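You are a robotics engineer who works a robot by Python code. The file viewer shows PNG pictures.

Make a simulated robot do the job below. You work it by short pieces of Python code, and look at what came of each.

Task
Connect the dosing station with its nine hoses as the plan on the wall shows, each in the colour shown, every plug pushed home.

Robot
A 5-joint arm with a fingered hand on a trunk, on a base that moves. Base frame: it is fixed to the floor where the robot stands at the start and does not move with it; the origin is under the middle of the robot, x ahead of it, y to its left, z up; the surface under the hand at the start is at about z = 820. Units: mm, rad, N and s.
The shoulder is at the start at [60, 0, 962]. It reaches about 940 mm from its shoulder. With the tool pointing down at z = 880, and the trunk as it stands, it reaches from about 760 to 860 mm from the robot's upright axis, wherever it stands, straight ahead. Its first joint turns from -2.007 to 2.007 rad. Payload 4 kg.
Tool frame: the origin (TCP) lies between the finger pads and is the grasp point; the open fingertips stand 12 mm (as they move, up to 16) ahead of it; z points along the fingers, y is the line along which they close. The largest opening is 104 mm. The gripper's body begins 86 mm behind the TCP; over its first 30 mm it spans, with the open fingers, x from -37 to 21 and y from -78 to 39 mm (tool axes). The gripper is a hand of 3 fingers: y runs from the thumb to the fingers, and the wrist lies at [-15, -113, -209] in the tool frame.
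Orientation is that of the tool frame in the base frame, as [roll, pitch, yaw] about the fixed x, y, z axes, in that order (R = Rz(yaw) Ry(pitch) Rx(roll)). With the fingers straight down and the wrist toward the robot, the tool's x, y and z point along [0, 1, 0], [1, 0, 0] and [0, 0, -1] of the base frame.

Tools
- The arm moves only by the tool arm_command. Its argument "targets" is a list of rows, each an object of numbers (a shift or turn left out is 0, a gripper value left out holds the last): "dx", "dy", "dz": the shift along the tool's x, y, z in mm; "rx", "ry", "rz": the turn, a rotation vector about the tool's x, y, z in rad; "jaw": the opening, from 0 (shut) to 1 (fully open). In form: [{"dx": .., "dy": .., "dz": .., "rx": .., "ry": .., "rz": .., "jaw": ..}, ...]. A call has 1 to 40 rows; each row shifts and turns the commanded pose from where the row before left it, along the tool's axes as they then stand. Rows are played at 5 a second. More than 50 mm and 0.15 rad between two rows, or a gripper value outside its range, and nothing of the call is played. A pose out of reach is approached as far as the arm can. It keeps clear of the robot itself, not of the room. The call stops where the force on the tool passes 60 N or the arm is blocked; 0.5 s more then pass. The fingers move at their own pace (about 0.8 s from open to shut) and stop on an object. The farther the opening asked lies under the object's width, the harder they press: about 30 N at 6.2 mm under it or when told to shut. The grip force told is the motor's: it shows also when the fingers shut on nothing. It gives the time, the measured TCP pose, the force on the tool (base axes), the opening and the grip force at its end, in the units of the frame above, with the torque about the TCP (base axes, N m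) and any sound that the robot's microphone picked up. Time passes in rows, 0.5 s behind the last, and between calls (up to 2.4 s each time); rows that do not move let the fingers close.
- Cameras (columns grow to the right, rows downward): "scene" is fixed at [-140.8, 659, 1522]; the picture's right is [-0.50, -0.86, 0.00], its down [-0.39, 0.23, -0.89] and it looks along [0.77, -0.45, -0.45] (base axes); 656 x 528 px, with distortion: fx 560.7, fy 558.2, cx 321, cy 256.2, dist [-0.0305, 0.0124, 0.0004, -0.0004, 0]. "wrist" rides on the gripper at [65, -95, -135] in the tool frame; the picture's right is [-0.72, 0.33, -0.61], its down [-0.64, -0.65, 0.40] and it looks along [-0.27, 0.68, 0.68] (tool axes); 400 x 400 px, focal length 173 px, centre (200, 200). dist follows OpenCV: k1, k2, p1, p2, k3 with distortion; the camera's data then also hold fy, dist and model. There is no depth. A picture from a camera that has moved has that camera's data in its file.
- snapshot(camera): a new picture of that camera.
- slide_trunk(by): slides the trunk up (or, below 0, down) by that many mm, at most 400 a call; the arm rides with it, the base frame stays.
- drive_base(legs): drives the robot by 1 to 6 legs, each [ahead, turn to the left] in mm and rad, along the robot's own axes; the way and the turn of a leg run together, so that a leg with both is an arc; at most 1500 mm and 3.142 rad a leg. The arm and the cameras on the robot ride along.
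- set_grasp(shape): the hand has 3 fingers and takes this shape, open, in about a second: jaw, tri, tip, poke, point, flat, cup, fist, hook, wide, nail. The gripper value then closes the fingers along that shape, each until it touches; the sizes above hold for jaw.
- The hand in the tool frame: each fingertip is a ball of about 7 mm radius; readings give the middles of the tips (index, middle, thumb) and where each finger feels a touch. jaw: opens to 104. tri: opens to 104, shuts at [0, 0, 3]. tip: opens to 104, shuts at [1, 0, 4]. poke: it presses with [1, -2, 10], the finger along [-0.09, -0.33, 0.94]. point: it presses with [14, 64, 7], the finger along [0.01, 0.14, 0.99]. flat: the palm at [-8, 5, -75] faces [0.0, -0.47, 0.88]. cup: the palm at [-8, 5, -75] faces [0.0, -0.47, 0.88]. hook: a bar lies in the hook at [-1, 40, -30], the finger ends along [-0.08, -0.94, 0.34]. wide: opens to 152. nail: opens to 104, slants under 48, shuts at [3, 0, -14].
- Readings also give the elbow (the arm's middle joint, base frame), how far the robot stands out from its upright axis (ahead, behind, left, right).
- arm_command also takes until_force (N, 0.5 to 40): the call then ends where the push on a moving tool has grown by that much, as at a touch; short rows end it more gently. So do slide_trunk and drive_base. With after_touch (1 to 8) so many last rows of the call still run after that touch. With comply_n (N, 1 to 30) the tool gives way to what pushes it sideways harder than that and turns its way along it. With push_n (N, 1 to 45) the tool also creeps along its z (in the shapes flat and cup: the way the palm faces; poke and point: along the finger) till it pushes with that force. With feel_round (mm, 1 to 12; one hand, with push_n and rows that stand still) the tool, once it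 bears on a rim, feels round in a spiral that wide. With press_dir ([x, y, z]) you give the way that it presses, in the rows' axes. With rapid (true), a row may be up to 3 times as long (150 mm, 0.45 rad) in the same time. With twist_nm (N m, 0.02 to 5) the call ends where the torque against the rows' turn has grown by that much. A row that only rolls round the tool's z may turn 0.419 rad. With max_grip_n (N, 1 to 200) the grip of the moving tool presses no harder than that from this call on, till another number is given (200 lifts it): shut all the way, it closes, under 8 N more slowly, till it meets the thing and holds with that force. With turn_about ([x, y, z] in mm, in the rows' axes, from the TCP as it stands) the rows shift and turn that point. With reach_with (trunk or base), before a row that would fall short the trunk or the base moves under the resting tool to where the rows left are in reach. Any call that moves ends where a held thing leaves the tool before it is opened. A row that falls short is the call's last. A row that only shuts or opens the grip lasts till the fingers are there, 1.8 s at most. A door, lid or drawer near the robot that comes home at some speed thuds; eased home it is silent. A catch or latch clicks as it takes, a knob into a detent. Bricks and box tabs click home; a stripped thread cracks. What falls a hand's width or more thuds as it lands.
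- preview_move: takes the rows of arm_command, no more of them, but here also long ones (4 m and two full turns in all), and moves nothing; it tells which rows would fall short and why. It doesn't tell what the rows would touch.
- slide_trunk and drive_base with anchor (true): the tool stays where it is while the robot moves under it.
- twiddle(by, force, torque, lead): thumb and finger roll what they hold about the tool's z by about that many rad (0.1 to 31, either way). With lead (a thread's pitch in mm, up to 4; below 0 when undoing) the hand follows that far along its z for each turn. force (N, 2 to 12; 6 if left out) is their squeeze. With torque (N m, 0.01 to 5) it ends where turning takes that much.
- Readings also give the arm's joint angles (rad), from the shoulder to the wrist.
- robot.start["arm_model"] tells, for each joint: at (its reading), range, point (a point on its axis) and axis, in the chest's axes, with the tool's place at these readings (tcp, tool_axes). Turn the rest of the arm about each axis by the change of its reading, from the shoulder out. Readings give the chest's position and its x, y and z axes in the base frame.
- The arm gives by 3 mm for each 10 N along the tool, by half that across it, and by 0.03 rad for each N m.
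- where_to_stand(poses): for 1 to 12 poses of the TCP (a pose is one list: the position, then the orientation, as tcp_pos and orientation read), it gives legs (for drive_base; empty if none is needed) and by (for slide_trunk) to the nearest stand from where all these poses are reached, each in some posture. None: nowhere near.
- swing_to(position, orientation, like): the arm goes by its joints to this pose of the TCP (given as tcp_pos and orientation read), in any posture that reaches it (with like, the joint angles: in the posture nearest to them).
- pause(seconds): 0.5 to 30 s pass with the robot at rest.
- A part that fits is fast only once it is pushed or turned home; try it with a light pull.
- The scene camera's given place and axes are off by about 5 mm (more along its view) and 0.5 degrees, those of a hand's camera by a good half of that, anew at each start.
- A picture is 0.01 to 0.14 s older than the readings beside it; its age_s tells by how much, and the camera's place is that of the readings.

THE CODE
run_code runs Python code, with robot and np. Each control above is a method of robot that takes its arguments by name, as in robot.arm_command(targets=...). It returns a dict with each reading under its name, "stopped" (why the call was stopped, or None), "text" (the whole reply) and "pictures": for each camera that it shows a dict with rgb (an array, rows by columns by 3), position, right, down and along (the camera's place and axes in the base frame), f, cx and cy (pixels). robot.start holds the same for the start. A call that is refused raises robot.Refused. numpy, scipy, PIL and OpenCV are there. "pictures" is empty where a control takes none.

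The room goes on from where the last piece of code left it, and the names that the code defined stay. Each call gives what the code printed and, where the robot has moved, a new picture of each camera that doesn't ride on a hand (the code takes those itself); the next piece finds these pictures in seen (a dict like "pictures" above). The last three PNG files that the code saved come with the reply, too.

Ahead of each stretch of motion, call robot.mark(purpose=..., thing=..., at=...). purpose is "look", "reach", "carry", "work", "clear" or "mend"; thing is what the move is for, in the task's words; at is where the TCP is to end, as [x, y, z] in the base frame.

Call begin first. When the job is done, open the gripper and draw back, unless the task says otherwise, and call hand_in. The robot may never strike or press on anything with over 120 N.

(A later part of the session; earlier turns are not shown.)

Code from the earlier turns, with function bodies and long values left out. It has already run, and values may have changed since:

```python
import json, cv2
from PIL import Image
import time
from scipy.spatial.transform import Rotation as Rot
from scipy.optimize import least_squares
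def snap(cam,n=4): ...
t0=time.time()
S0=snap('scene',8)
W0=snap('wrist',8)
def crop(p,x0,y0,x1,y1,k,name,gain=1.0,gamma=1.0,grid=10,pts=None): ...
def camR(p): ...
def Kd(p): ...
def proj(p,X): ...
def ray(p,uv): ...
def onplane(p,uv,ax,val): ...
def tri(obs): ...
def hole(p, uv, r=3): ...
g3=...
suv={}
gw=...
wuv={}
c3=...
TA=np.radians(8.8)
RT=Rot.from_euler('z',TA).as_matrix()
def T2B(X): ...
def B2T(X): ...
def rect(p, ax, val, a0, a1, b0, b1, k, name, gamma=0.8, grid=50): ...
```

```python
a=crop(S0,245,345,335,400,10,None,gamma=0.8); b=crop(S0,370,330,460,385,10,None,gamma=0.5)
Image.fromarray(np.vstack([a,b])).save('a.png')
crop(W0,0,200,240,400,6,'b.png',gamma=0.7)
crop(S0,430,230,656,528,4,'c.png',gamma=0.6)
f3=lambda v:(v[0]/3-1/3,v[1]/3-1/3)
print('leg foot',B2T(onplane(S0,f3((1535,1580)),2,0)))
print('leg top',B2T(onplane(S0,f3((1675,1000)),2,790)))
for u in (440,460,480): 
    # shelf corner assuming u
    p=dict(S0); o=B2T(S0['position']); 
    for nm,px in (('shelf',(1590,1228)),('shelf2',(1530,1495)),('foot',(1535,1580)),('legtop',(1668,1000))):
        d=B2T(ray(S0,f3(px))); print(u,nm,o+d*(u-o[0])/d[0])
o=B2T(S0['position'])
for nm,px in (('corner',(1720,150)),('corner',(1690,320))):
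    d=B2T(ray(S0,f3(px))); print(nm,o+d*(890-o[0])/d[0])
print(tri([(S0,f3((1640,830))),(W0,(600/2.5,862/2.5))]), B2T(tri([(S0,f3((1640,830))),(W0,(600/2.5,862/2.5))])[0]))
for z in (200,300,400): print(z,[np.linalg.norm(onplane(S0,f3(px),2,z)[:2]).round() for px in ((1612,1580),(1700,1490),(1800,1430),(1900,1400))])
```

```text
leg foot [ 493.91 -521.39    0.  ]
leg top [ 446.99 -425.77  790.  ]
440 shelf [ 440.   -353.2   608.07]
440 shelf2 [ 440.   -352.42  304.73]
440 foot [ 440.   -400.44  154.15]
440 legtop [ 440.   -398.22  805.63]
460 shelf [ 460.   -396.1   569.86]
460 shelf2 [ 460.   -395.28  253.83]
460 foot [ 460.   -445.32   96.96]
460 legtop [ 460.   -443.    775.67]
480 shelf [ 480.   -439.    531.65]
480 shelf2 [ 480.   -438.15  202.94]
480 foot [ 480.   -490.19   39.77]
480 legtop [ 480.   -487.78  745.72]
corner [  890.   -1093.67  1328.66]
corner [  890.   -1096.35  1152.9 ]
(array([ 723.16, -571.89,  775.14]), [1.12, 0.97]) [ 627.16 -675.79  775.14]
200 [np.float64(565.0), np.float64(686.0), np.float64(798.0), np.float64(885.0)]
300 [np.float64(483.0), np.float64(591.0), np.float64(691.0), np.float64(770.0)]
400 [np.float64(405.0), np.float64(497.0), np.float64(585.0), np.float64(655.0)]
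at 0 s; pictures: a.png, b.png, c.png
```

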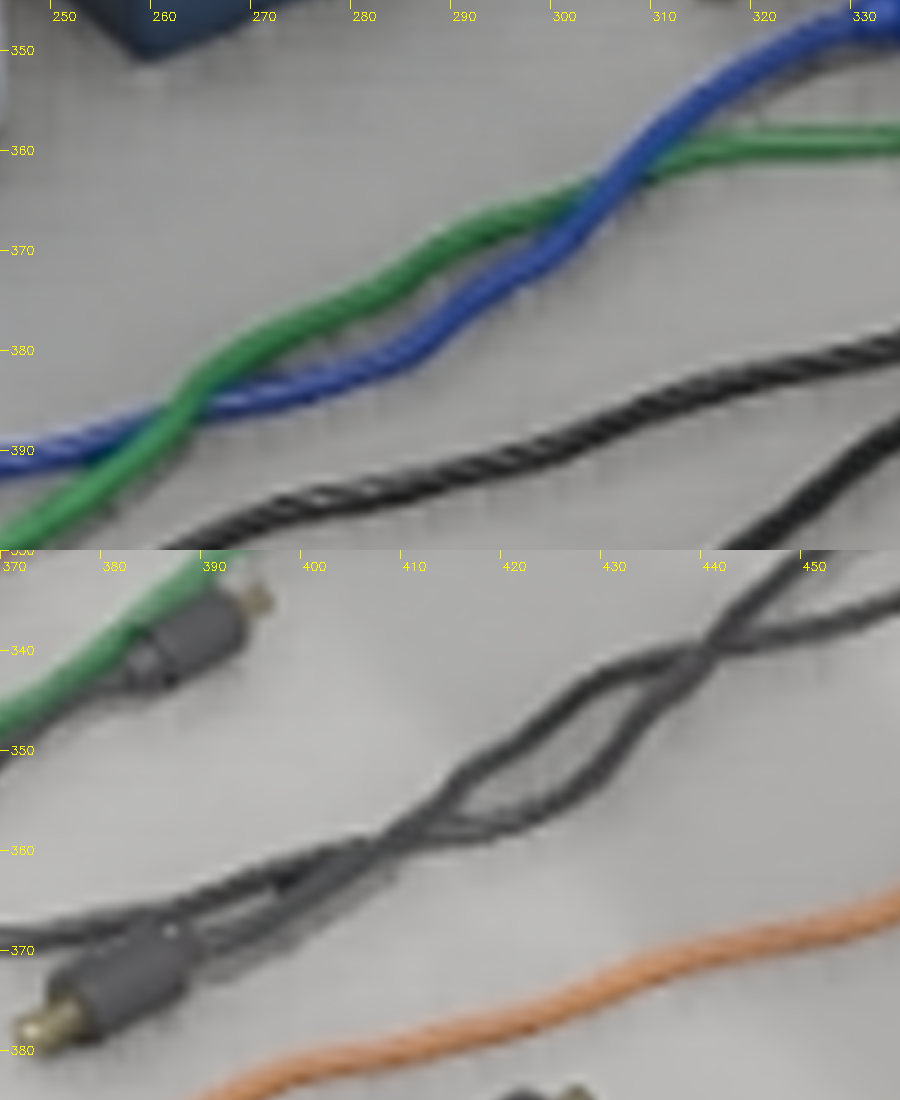

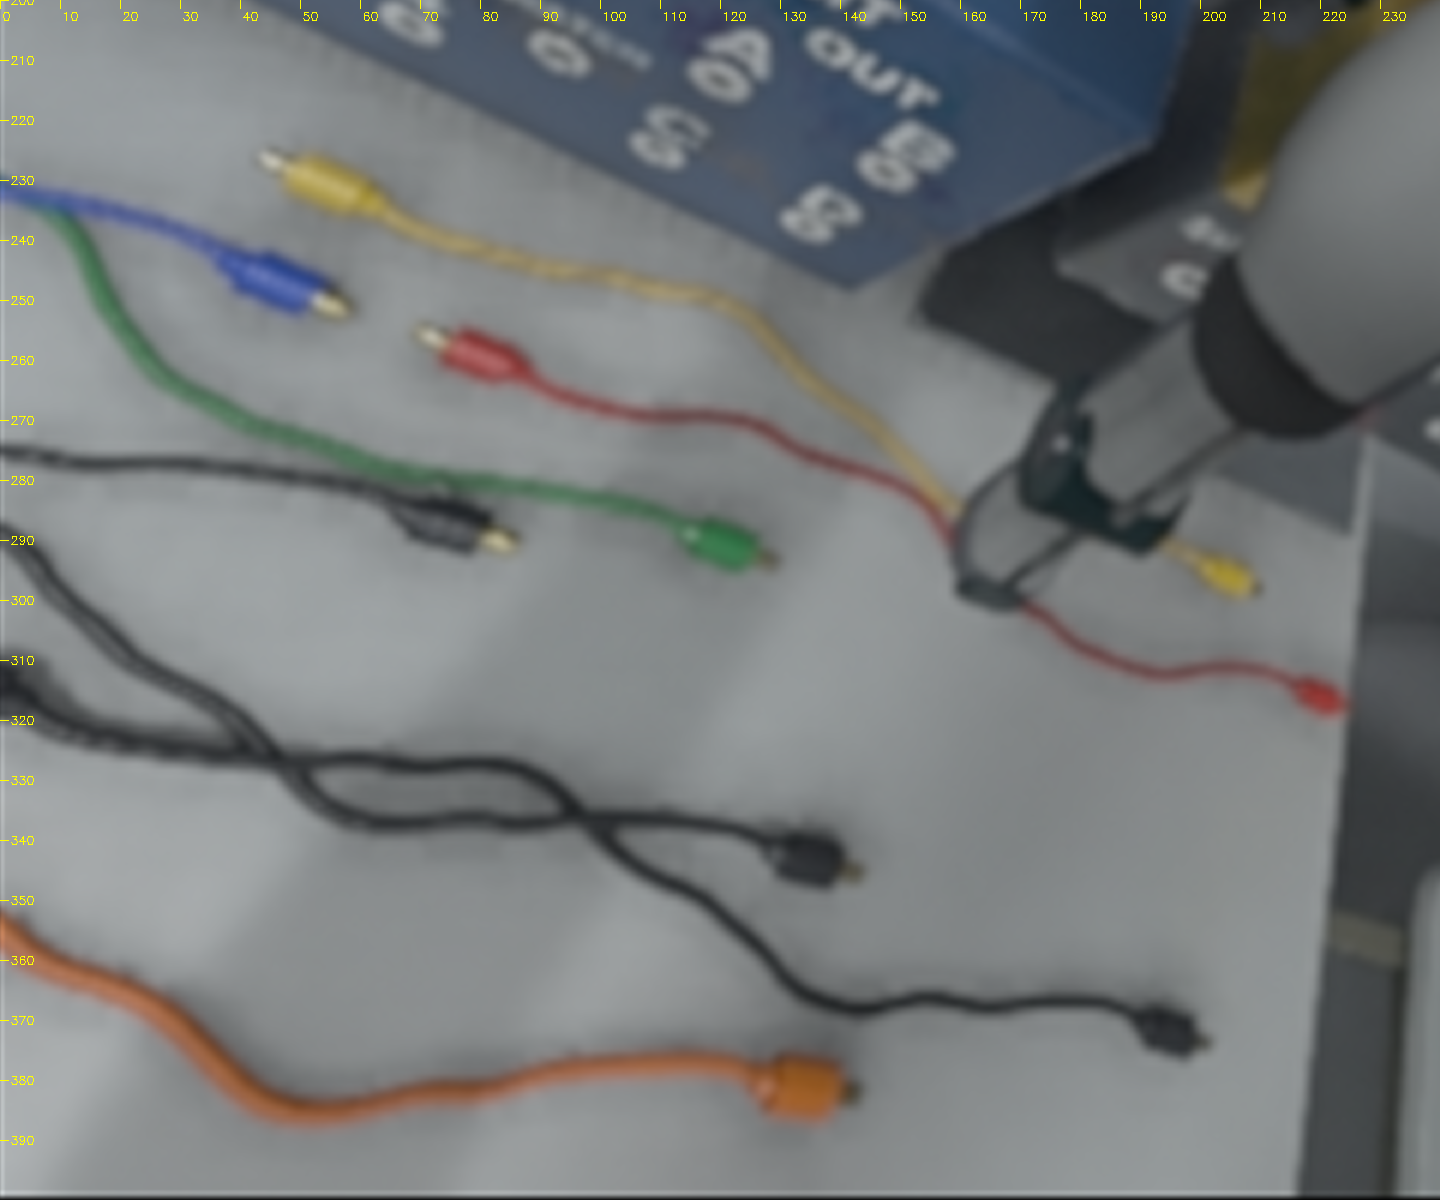

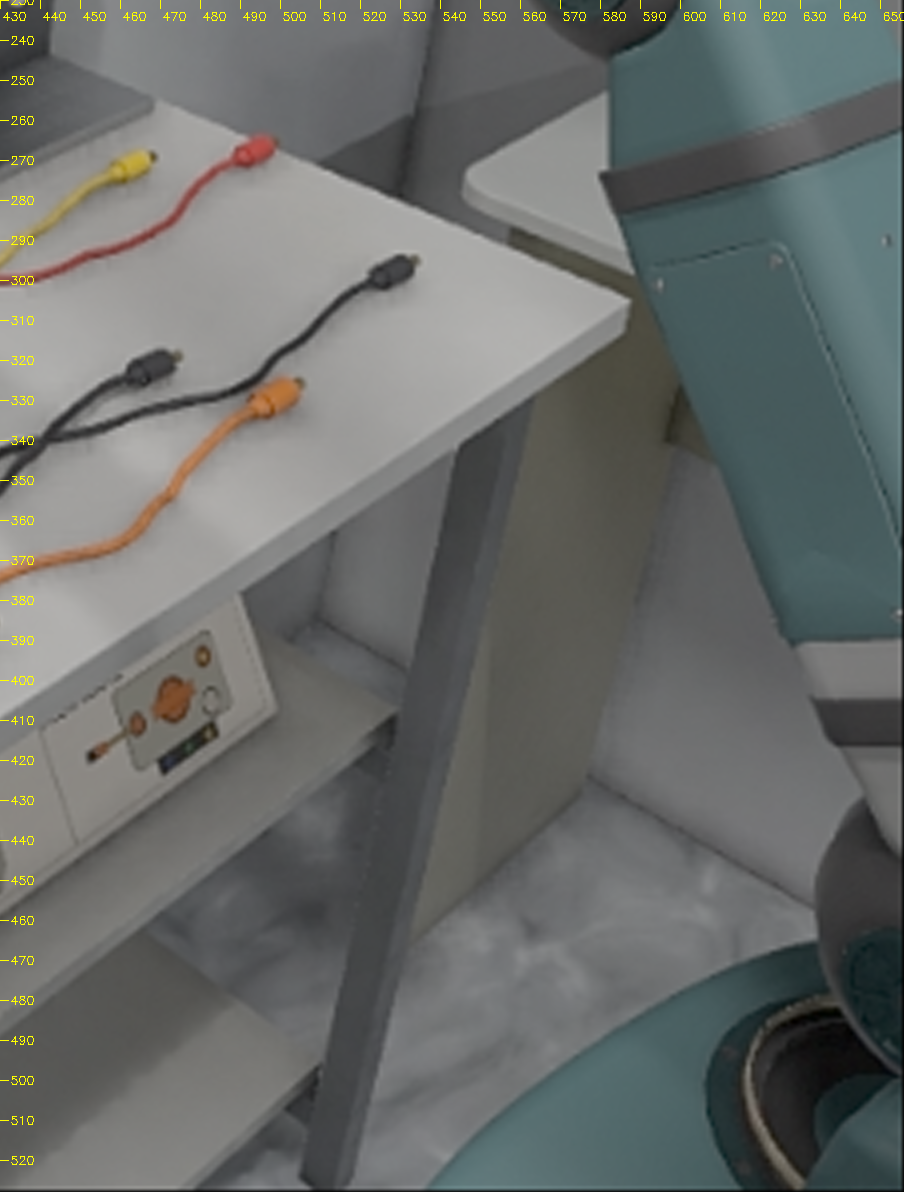

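```python
for z in (700,750,800,850): print(z,[onplane(S0,f3(px),2,z)[:2].round() for px in ((1612,1580),(1700,1490),(1800,1430),(1900,1400))])
AM=robot.start['arm_model']
JI=[0,1,3,5,6]
AT=np.array(AM['at'])[JI]; PT=np.array(AM['point'],float)[JI]; AX=np.array(AM['axis'],float)[JI]; AX/=np.linalg.norm(AX,axis=1)[:,None]
RNG=np.array(AM['range'])[JI]
def orth(R):
    u,s_,vt=np.linalg.svd(R); return u@vt
R0=orth(np.array(AM['tool_axes']).T); P0=np.array(AM['tcp'])
rv=lambda v:Rot.from_rotvec(v).as_matrix()
Rz=lambda a:rv([0,0,a])
def fk(q,ch=None,all=False):
    R=np.eye(3); t=np.zeros(3); pts=[]
    for i in range(5):
        pts.append(R@PT[i]+t)
        Ri=rv(AX[i]*(q[i]-AT[i])); t=t+R@(PT[i]-Ri@PT[i]); R=R@Ri
    p=R@P0+t; Rt=R@R0
    if ch is not None:
        p=ch[1]@p+ch[0]; Rt=ch[1]@Rt; pts=[ch[1]@x+ch[0] for x in pts]
    return (p,Rt,pts) if all else (p,Rt)
def pose(r): return np.array(r['tcp_pos'],float),Rot.from_euler('xyz',r['orientation']).as_matrix()
def chest(r): return np.array(r['chest position'],float),orth(np.array(r['chest axes'],float).T)
def joints(r): return np.array(r['joint angles'])[JI]
def chestT(u,v,h,z):  # planned chest from table-frame stand
    return T2B([u,v,z]),Rz(np.radians(h)+TA)
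r=robot.start
p,R=fk(joints(r),chest(r)); print(p-pose(r)[0],Rot.from_matrix(R.T@pose(r)[1]).as_rotvec()*1000)
ROLL=R0.T@AX[4]; WR=R0.T@(PT[3]-P0); print(ROLL,WR,np.linalg.norm(PT[2]-PT[1]),np.linalg.norm(PT[3]-PT[2]))
def ik_axis(ch,pt_t,ax_t,P,D,q0):
    # tool-frame point pt_t to P, tool-frame direction ax_t to D
    def f(q):
        p,R=fk(q,ch); return np.r_[p+R@pt_t-P,200*(R@ax_t-D)]
    s_=least_squares(f,np.clip(q0,RNG[:,0]+1e-3,RNG[:,1]-1e-3),bounds=(RNG[:,0],RNG[:,1]),xtol=1e-10,ftol=1e-10)
    return s_.x,np.linalg.norm(s_.fun)
def pax(sg,th): th=np.radians(th); return np.array([sg*np.cos(th),0,np.sin(th)])
def dirT(a): a=np.radians(a); return T2B([np.cos(a),np.sin(a),0])
for (u,v,h,z) in [(70,181,69,1062),(85,190,69,1062),(85,190,69,962)]:
    ch=chestT(u,v,h,z)
    q,e=ik_axis(ch,np.array([-2.5,0,5]),pax(-1,17),T2B([697,25,828]),dirT(-88),np.array([1.5,1,1,0.5,0]))
    p,R=fk(q,ch); print(q,e,'psi',np.degrees(np.arcsin(R[2,1])))
    q,e=ik_axis(ch,np.array([-2.5,0,5]),pax(-1,17),T2B([771,239,890]),dirT(0),np.array([1.2,1,1,1.2,1.5]))
    p,R=fk(q,ch); print(q,e,'psi',np.degrees(np.arcsin(R[2,1])))
```

```text
700 [array([220.,  29.]), array([235., -65.]), array([ 233., -156.]), array([ 216., -231.])]
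750 [array([198.,  67.]), array([212., -21.]), array([ 210., -106.]), array([ 194., -177.])]
800 [array([176., 105.]), array([189.,  23.]), array([188., -57.]), array([ 172., -123.])]
850 [array([154., 144.]), array([167.,  67.]), array([165.,  -7.]), array([151., -69.])]
[ 0.23 -0.93 -0.36] [ 0.35 -0.34 -0.43]
[0.  0.6 0.8] [ -15.09 -113.43 -209.26] 341.41987346960343 356.57739692807223
[ 1.53  0.75  1.7  -0.03 -0.46] 4.0574317506910175e-13 psi 1.0025003826189647
[ 1.26  2.05  0.21 -1.9   1.43] 33.76207182402516 psi 37.14358950648786
[ 1.55  0.74  1.71  0.02 -0.49] 5.840585351812235e-13 psi -1.5763201180709687
[ 1.27  2.06  0.21 -1.94  1.45] 26.018985928658285 psi 36.96492957829781
[ 1.55  0.56  1.69  0.22 -0.49] 6.3373494569412295e-12 psi -1.5762853548725624
[ 1.27  1.83  0.4  -2.01  1.46] 4.911001798253604 psi 37.287067374255834
at 0 s; pictures: none, as the robot has not moved
```

```python
def qguess(ch,P,sg,mode):
    d=ch[1].T@(P-ch[0])-np.array([60,0,0]); q1=-np.arctan2(d[1],d[0])
    return np.array([q1,0.9,1.3,0.3,0.45*sg]) if mode=='pick' else np.array([q1,1.0,0.8,1.1,1.55*sg])
def sol_pick(ch,uv,al,sg,th,z=828,pt=np.array([-2.5,0,5])):
    P=T2B([uv[0],uv[1],z]); q,e=ik_axis(ch,pt,pax(sg,th),P,dirT(al),qguess(ch,P,sg,'pick'))
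    p,R=fk(q,ch); return q,e,np.degrees(np.arcsin(R[2,1]))
def sol_ins(ch,vz,sg,th,u=771,pt=np.array([-2.5,0,5])):
    P=T2B([u,vz[0],vz[1]]); q,e=ik_axis(ch,pt,pax(sg,th),P,dirT(0),qguess(ch,P,sg,'ins'))
    p,R=fk(q,ch); return q,e,np.degrees(np.arcsin(R[2,1]))
SK={k:B2T(onplane(S0,v,0,0)) for k,v in suv.items()}
def onU(p,uv,u):
    o=B2T(p['position']); d=B2T(ray(p,uv)); return o+d*(u-o[0])/d[0]
SK={k:onU(S0,v,786) for k,v in suv.items()}
for k,v in SK.items(): print(k,v)
for (u,v,h,z) in [(70,181,69,1062),(85,190,69,1062),(85,190,69,962),(100,180,69,962)]:
    ch=chestT(u,v,h,z)
    print((u,v,h,z),sol_pick(ch,(697,25),-88,-1,17),sol_ins(ch,SK['GLASS'][1:],-1,17))
print(robot.preview_move(targets=[{'dy':-30,'dz':30}])['text'])
print(robot.preview_move(targets=[{'dx':5},{'dx':5},{'dx':10},{'dx':10},{'dx':20},{'dx':50}])['text'])
print(robot.preview_move(targets=[{'ry':0.01},{'ry':0.01},{'ry':0.01},{'ry':0.02},{'ry':0.05}]))
```

```text
WC [786.   482.47 890.6 ]
KITCHEN [786.   401.39 891.03]
SINKS [786.   320.58 891.07]
GLASS [786.   239.42 891.3 ]
1 [786.   118.24 962.9 ]
2 [786.    47.49 963.14]
3 [786.   118.11 876.59]
4 [786.    47.13 876.73]
WATER [786.    -3.39 918.02]
A [786.   -54.08 963.32]
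B [ 786.   -124.83  963.51]
C [786.   -54.15 877.09]
D [ 786.   -125.32  877.69]
MAINS [ 786.   -240.64 1098.76]
SPRAY [ 786.   -246.35 1009.73]
FOAM [ 786.   -327.02 1009.77]
MOP [ 786.   -408.48 1010.14]
BASIN [ 786.  -489.4 1010.4]
(70, 181, 69, 1062) (array([ 1.53,  0.75,  1.7 , -0.03, -0.46]), np.float64(3.4613526929581457e-13), np.float64(1.00250038261895)) (array([ 1.14,  0.92,  1.08,  0.91, -1.69]), np.float64(8.498720620970046e-13), np.float64(-37.38425994890789))
(85, 190, 69, 1062) (array([ 1.55,  0.74,  1.71,  0.02, -0.49]), np.float64(4.584549561703693e-13), np.float64(-1.5763201180709518)) (array([ 1.15,  0.86,  1.18,  0.86, -1.7 ]), np.float64(3.363302371914944e-13), np.float64(-37.55007899041354))
(85, 190, 69, 962) (array([ 1.55,  0.56,  1.69,  0.22, -0.49]), np.float64(1.5754680052508287e-13), np.float64(-1.576285354868537)) (array([ 1.15,  0.77,  1.06,  1.08, -1.7 ]), np.float64(1.860261330064024e-13), np.float64(-37.549995799190654))
(100, 180, 69, 962) (array([ 1.55,  0.51,  1.77,  0.17, -0.48]), np.float64(2.4594288631561167e-13), np.float64(-0.7623288847450272)) (array([ 1.14,  0.71,  1.16,  1.04, -1.68]), np.float64(1.7201290001346796e-13), np.float64(-37.324209002994515))
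every row is in reach
fingertips at the last pose, as now bent (base frame): [[712.0, 8.0, 1170.0], [712.0, -9.0, 1169.0], [595.0, 2.0, 1171.0]]
would fall short: row 5, 6 (row 5: the arm is stretched; short by 13.0 mm and 0.035 rad; no clear posture reaches the last pose from here; with reach_with the robot looks for a place from which the rows are in reach)
fingertips at the last pose, as now bent (base frame): [[742.0, 108.0, 1199.0], [743.0, 91.0, 1198.0], [625.0, 103.0, 1200.0]]
{'stopped': None, 'text': 'every row is in reach\nfingertips at the last pose, as now bent (base frame): [[742.0, 8.0, 1200.0], [742.0, -9.0, 1198.0], [625.0, 3.0, 1201.0]]', 'every row is in reach': '', 'fingertips at the last pose, as now bent (base frame)': [[742.0, 8.0, 1200.0], [742.0, -9.0, 1198.0], [625.0, 3.0, 1201.0]], 'pictures': {}}
at 0 s; pictures: scene
```

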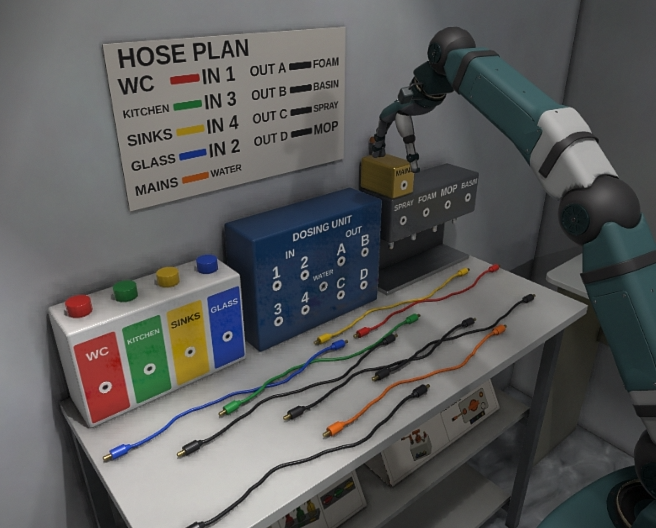

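```python
ST={'r':robot.start}; LOG=[]; VIEWS=[dict(W0,tcp=pose(robot.start),tag='start')]
def upd(r,show=True):
    ST['r']=r; LOG.append({k:v for k,v in r.items() if k!='pictures'})
    if show:
        p,R=pose(r); b=r['robot x, y, heading']
        skip={'stopped','text','pictures','t','tcp_pos','orientation','force','wrist_torque','width','gripper_force','shape','fingertips','joint angles','elbow','trunk travel left (down, up)','robot x, y, heading','stands out','chest position','chest axes'}
        print('t',r['t'],'stop',r['stopped'],'tcpT',B2T(p),'F_T',B2T(r['force']),'Tq',B2T(r['wrist_torque']),'w',r['width'],'gf',r['gripper_force'],'tips',r['fingertips'],'q',joints(r),'base',B2T([b[0],b[1],0])[:2],round(np.degrees(b[2]-TA),1),'cz',r['chest position'][2],{k:v for k,v in r.items() if k not in skip})
    return r
def ik_par(ch,P,beta,q5,q0):
    def f(x):
        q=np.array([x[0],x[1],x[2],beta-x[1]-x[2],q5]); return fk(q,ch)[0]-P
    s_=least_squares(f,q0[:3],xtol=1e-9,ftol=1e-9); x=s_.x
    return np.array([x[0],x[1],x[2],beta-x[1]-x[2],q5]),np.linalg.norm(s_.fun)
def par(q,ch): return np.r_[fk(q,ch)[0],q[1]+q[2]+q[3],q[4]]
def rows_from(poses,start=None):
    p,R=start or pose(ST['r']); out=[]
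    for p2,R2 in poses:
        d=R.T@(p2-p); w=Rot.from_matrix(R.T@R2).as_rotvec()
        out.append(dict(dx=float(d[0]),dy=float(d[1]),dz=float(d[2]),rx=float(w[0]),ry=float(w[1]),rz=float(w[2]))); p,R=p2,R2
    return out
def plan(wps,vmax=36,wmax=0.11,blend=40,ch=None,q0=None,ease=3):
    # wps: list of 5-vectors (TCP xyz base, beta, q5)
    ch=ch or chest(ST['r']); q0=joints(ST['r']) if q0 is None else q0
    W=[par(q0,ch)]+[np.array(w,float) for w in wps]
    sc=np.array([1,1,1,vmax/wmax,vmax/wmax])
    pts=[W[0]]
    for i in range(1,len(W)-1):
        a,b,c=W[i-1],W[i],W[i+1]; la=np.linalg.norm((b-a)[:3])+1e-6; lc=np.linalg.norm((c-b)[:3])+1e-6
        A=b+(a-b)*min(0.5,blend/la); C=b+(c-b)*min(0.5,blend/lc)
        for t in np.linspace(0,1,12): pts.append((1-t)**2*A+2*t*(1-t)*b+t*t*C)
    pts.append(W[-1]); pts=np.array(pts)
    d=np.diff(pts,axis=0)*sc
    L=np.r_[0,np.cumsum(np.maximum(np.linalg.norm(d[:,:3],axis=1),np.linalg.norm(d[:,3:],axis=1))+1e-9)]
    n=1
    while True:
        k=np.arange(n)+0.5; v=np.minimum(1,np.minimum(k,n-k)/ease+0.05)
        if v.sum()*vmax>=L[-1]: break
        n+=1
    ss=np.cumsum(v)/v.sum()*L[-1]
    qs=[];q=q0
    for s_ in ss:
        w=np.array([np.interp(s_,L,pts[:,j]) for j in range(5)])
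        q,e=ik_par(ch,w[:3],w[3],w[4],q)
        assert e<0.5 and np.all(q>RNG[:,0]-1e-6) and np.all(q<RNG[:,1]+1e-6),('unreachable',w,q,e)
        qs.append(q)
    return qs,[fk(q,ch) for q in qs]
def go(wps,jaw=None,jaw_rows=None,dry=False,kw={},**k):
    qs,ps=plan(wps,**k); rows=rows_from(ps)
    if jaw is not None:
        i0=0 if jaw_rows is None else jaw_rows
        for r_ in rows[i0:]: r_['jaw']=float(jaw)
    mx=max(np.linalg.norm([r_['dx'],r_['dy'],r_['dz']]) for r_ in rows); mw=max(np.linalg.norm([r_['rx'],r_['ry'],r_['rz']]) for r_ in rows)
    pv=robot.preview_move(targets=rows)['text'].split('\n')[0]
    print(len(rows),'rows max',round(mx,1),round(mw,3),pv)
    if dry: return qs,ps
    assert 'every row' in pv
    r=upd(robot.arm_command(targets=rows,**kw)); p,R=pose(r)
    print('  err',B2T(p-ps[-1][0]),(Rot.from_matrix(R@ps[-1][1].T).as_rotvec()@RT*1000).round(1))
    return r
def wview(tag,n=4):
    w=snap('wrist',n); w['tcp']=pose(ST['r']); w['tag']=tag; w['read']=LOG[-1] if LOG else None; VIEWS.append(w); return w
def mark(purpose,thing,at): robot.mark(purpose=purpose,thing=thing,at=[float(x) for x in at])
tgt=T2B([640,60,1010])
mark('reach','blue hose, right plug',tgt)
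go([np.r_[tgt,np.pi-0.02,-0.1]],jaw=0.27)
w=wview('hover0'); crop(w,0,0,400,400,3,'a.png',gamma=0.7,grid=50)
S1=snap('scene',4); crop(S1,280,100,480,340,6,'b.png',gamma=0.6)
```

```text
10 rows max 35.0 0.099 every row is in reach
t 2.5 stop None tcpT [ 640.03   58.78 1010.  ] F_T [-0.62 -0.11 -0.3 ] Tq [-0.01  0.03  0.01] w 28.9 gf 0.2 tips [[5.7, 20.8, 4.3], [-11.4, 20.7, 4.9], [-0.1, -21.4, 3.5]] q [-0.25  0.79  0.69  1.64 -0.1 ] base [0.75 3.53] -8.9 cz 962.4 {"joints allow a turn about the tool's z of": [0.0, 0.0]}
  err [ 0.03 -1.22  0.  ] [-0.5 -2.4  0.6]
at 2 s; pictures: scene, a.png, b.png
```

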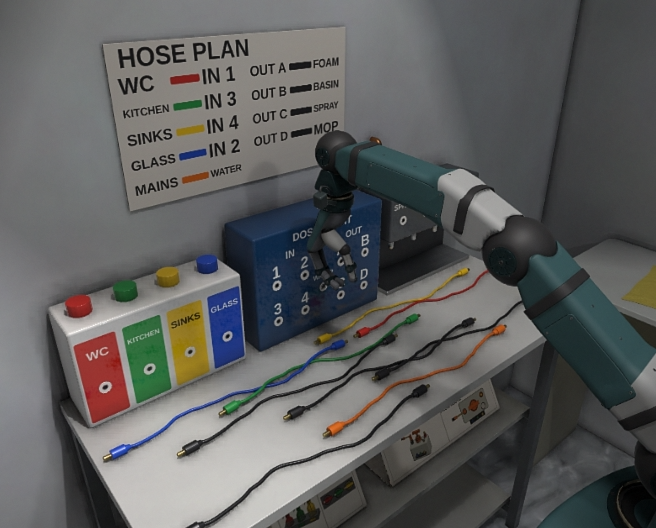

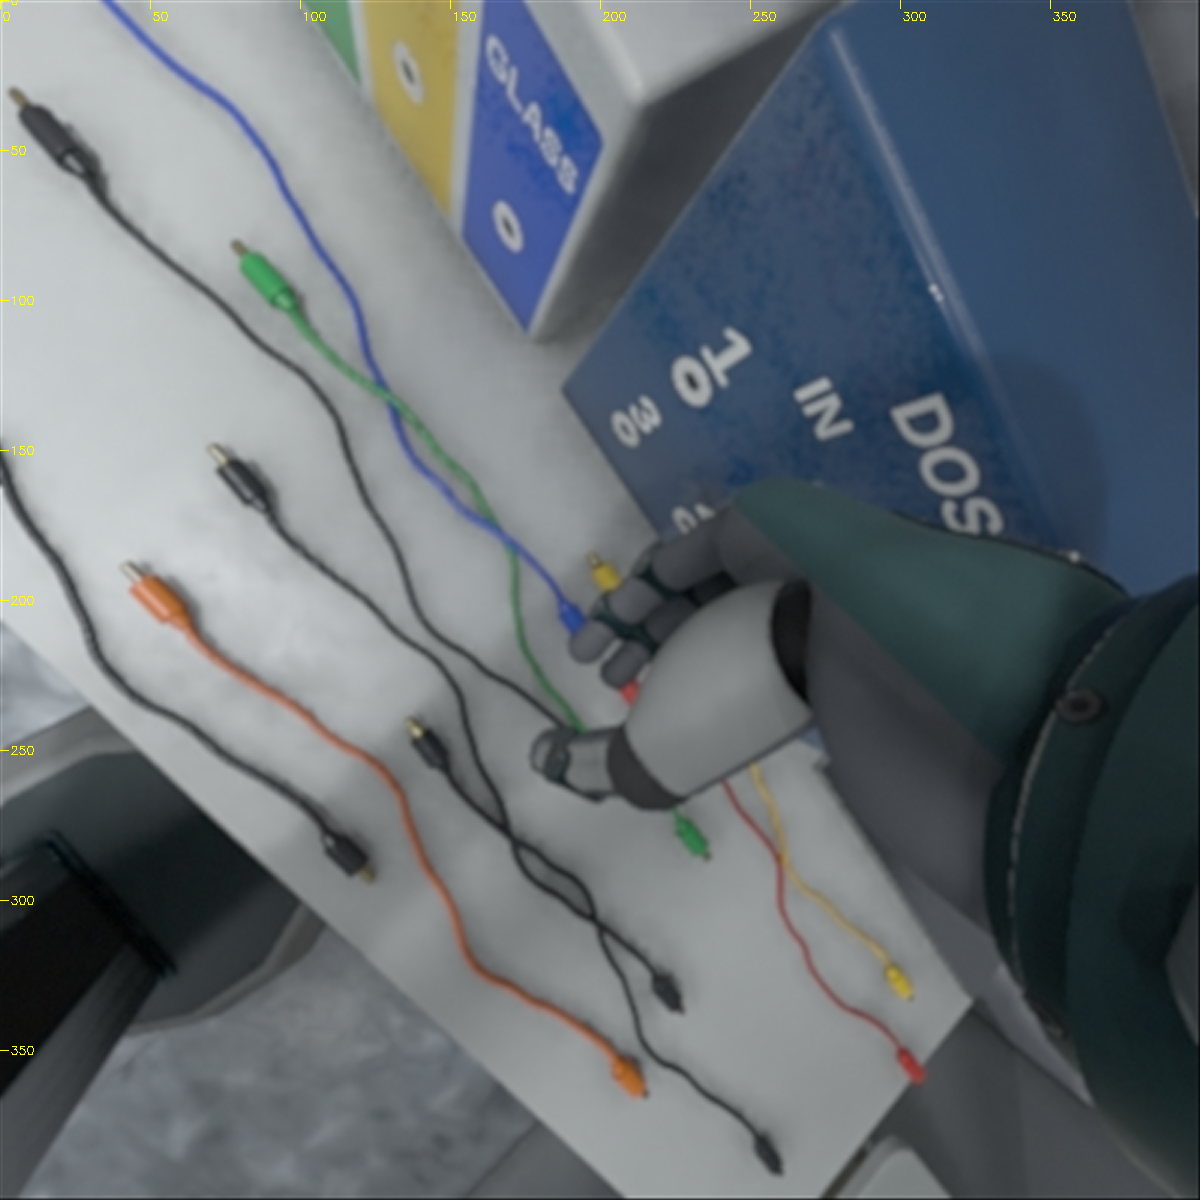

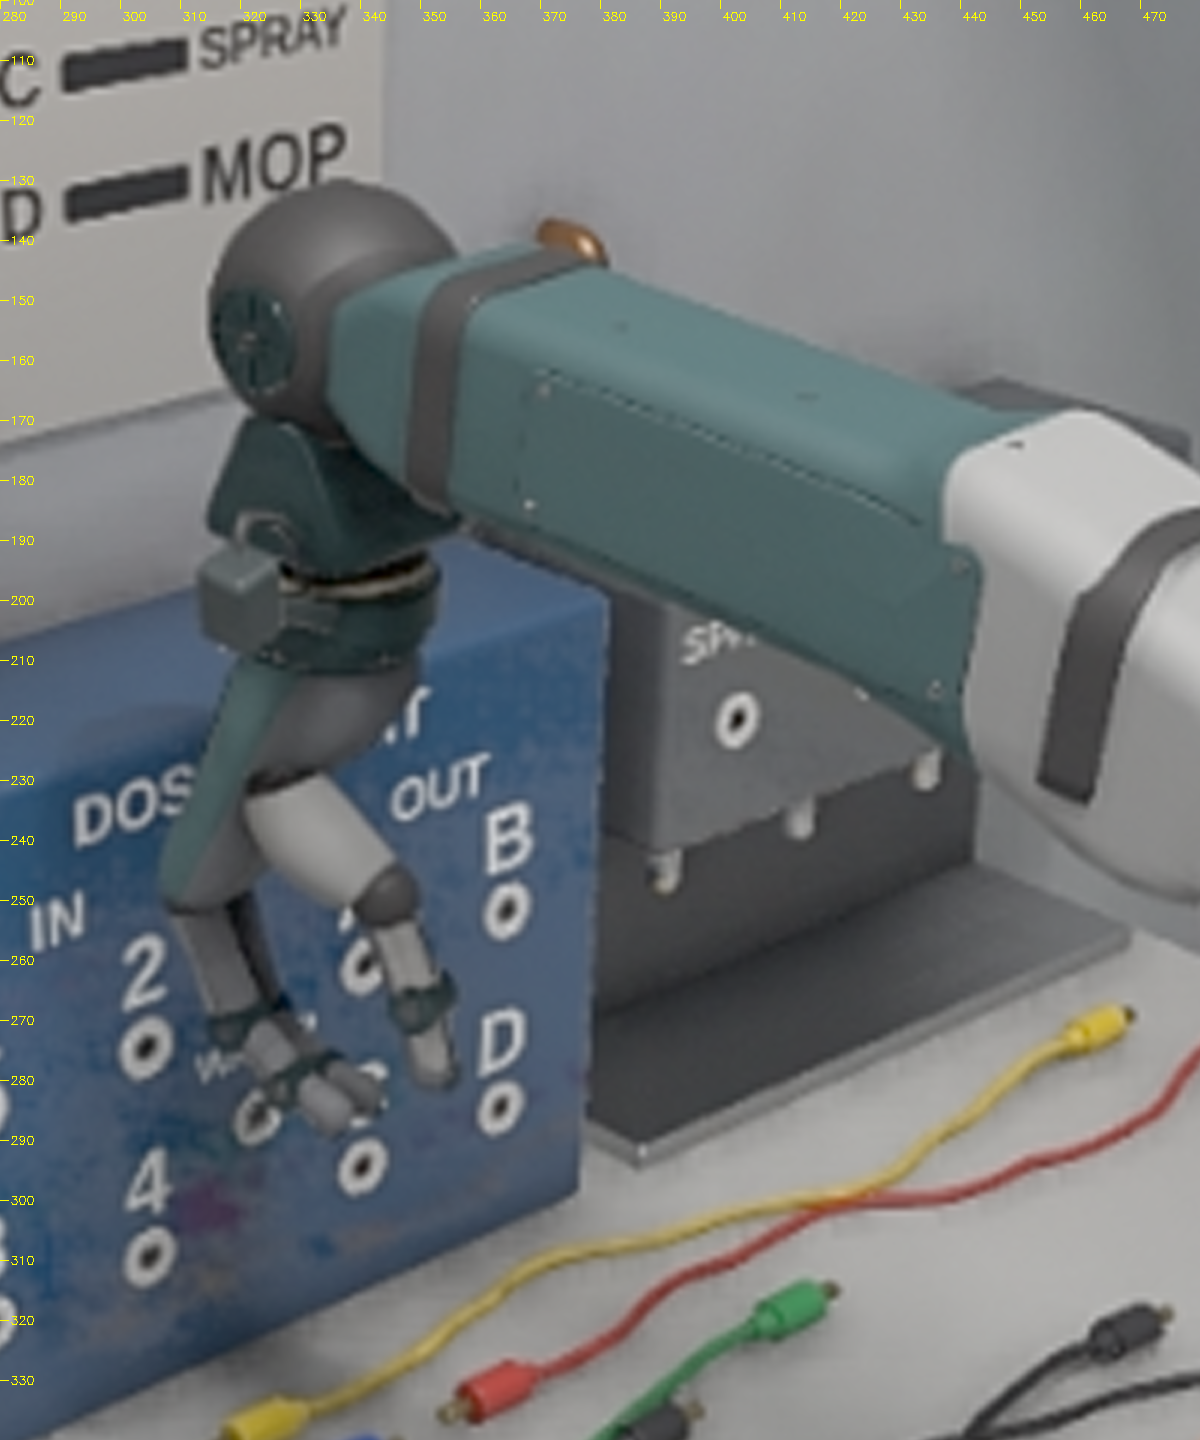

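```python
mark('reach','blue hose, right plug',ST['r']['tcp_pos'])
r=upd(robot.drive_base(legs=[[0,float(np.radians(66.4+8.9))],[196,0]],anchor=True))
print(r['text'])
w=wview('hover1'); crop(w,0,0,400,400,3,'a.png',gamma=0.7,grid=50)
```

```text
t 11.5 stop None tcpT [ 639.29   65.77 1010.7 ] F_T [-0.05 -0.3   0.3 ] Tq [ 0.    0.   -0.04] w 28.9 gf 0.1 tips [[5.7, 20.8, 4.3], [-11.4, 20.7, 4.9], [-0.1, -21.4, 3.5]] q [ 0.82  0.91  0.47  1.74 -0.19] base [-2.55 -0.11] 48.6 cz 962.3 {'cut short': 'leg 1'}
t: 11.5
tcp_pos: [621.7, 162.8, 1010.7]
orientation: [-2.519, 0.005, 1.933]
force: [0.0, -0.3, 0.3]
wrist_torque: [0.0, 0.0, -0.04]
width: 28.9
gripper_force: 0.1
shape: jaw
fingertips: [[5.7, 20.8, 4.3], [-11.4, 20.7, 4.9], [-0.1, -21.4, 3.5]]
joint angles: [0.824, 0.908, 0.0, 0.469, 0.0, 1.738, -0.188]
elbow: [318.8, 99.6, 1140.5]
trunk travel left (down, up): [-475.0, 515.0]
robot x, y, heading: [-2.5, -0.5, 1.002]
stands out: [551.0, 286.0, 326.0, 519.0]
chest position: [0.4, -1.3, 962.3]
chest axes: [[0.5414, 0.8408, 0.0], [-0.8408, 0.5414, 0.0002], [0.0001, -0.0001, 1.0]]
cut short: leg 1
at 12 s; pictures: scene, a.png
```

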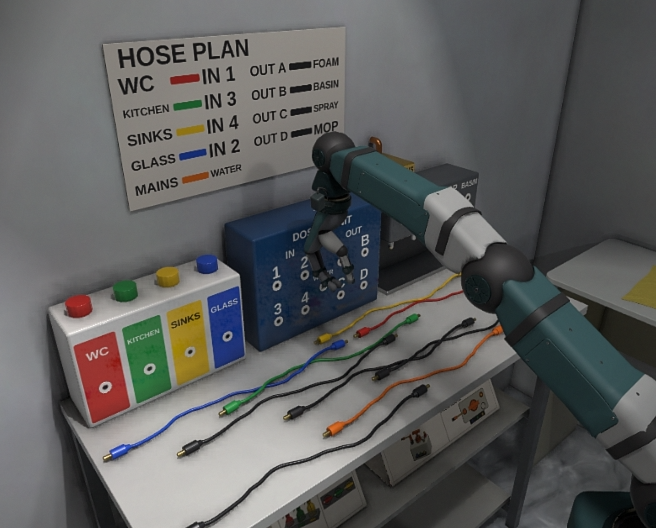

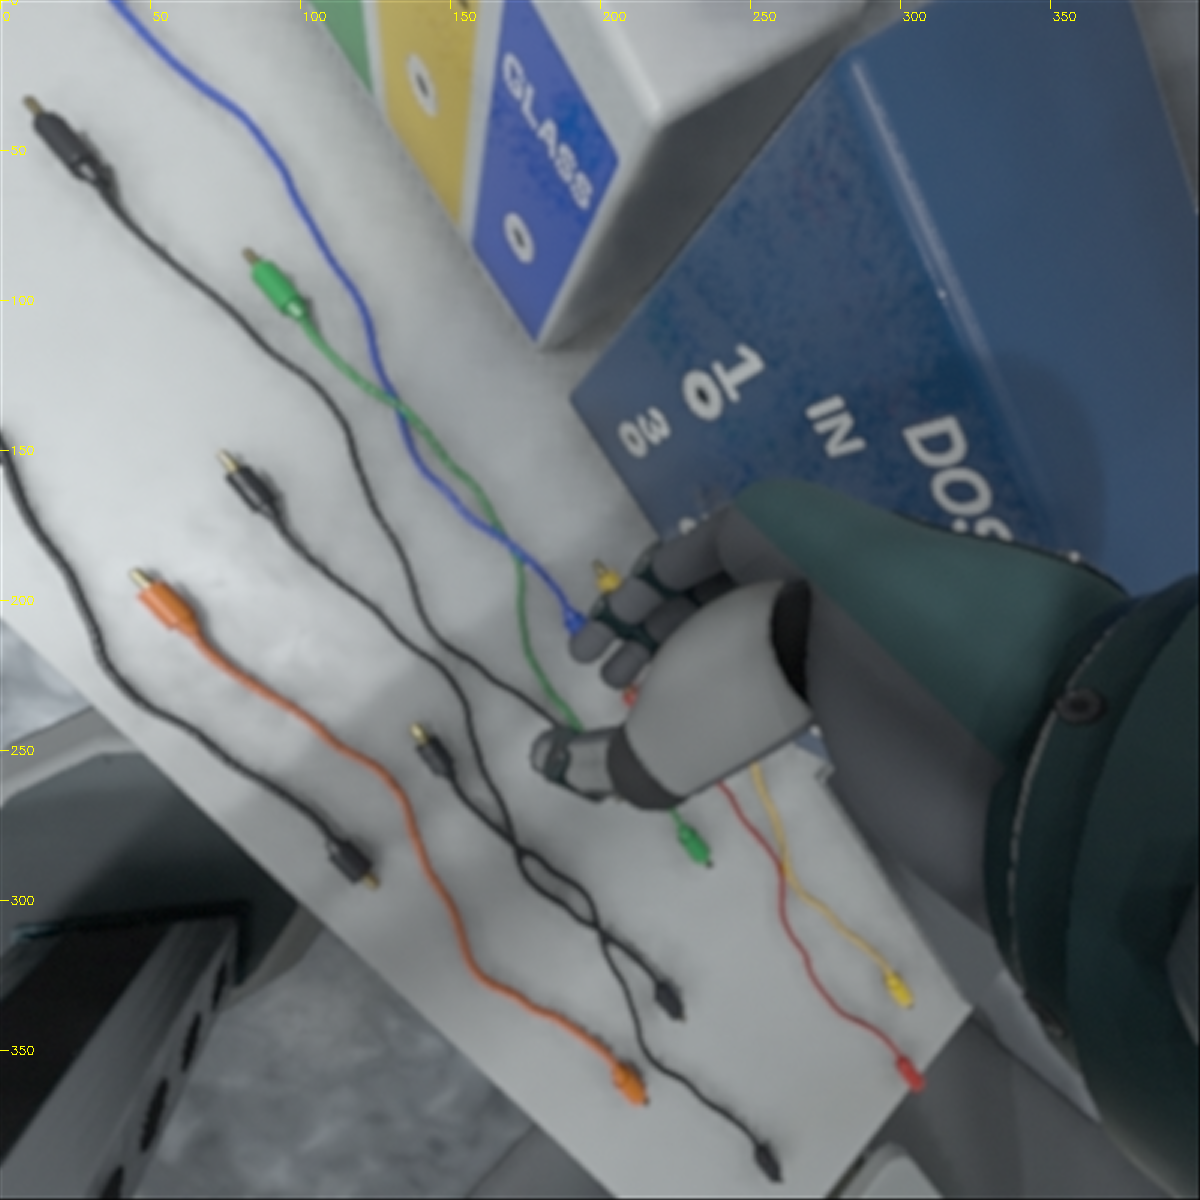

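```python
def baseT(r=None):
    r=r or ST['r']; c,Rc=chest(r); b=B2T(c); return b[0],b[1],np.degrees(np.arctan2(Rc[1,0],Rc[0,0])-TA),b[2]
def arc_to(u,v):
    u0,v0,h,_=baseT(); c=np.hypot(u-u0,v-v0); a=np.radians((np.degrees(np.arctan2(v-v0,u-u0))-h+180)%360-180)
    sgn=1
    if abs(a)>np.pi/2: sgn=-1; a=(a+2*np.pi)%(2*np.pi)-np.pi
    L=c*(a/np.sin(a) if abs(a)>1e-6 else 1); return [float(sgn*L),float(2*a)]
print(baseT(),arc_to(92,178))
r=upd(robot.drive_base(legs=[arc_to(92,178)],anchor=True))
print(baseT())
w=wview('hover2'); crop(w,0,0,400,400,3,'a.png',gamma=0.7,grid=50)
```

```text
(np.float64(0.19640976540937166), np.float64(-1.345891230394134), np.float64(48.42208695149692), np.float64(962.3)) [203.6347195889101, 0.5051300662587843]
t 16.4 stop None tcpT [ 640.71   62.52 1010.2 ] F_T [ 0.7  0.6 -0.2] Tq [-0.02  0.01 -0.02] w 28.9 gf 0.1 tips [[5.7, 20.8, 4.3], [-11.4, 20.7, 4.9], [-0.1, -21.4, 3.5]] q [ 1.66  0.67  0.89  1.56 -0.51] base [ 95.08 182.1 ] 77.1 cz 962.2 {}
(np.float64(93.90459387499521), np.float64(179.74987412839047), np.float64(77.03111079126779), np.float64(962.2))
at 16 s; pictures: scene, a.png
```

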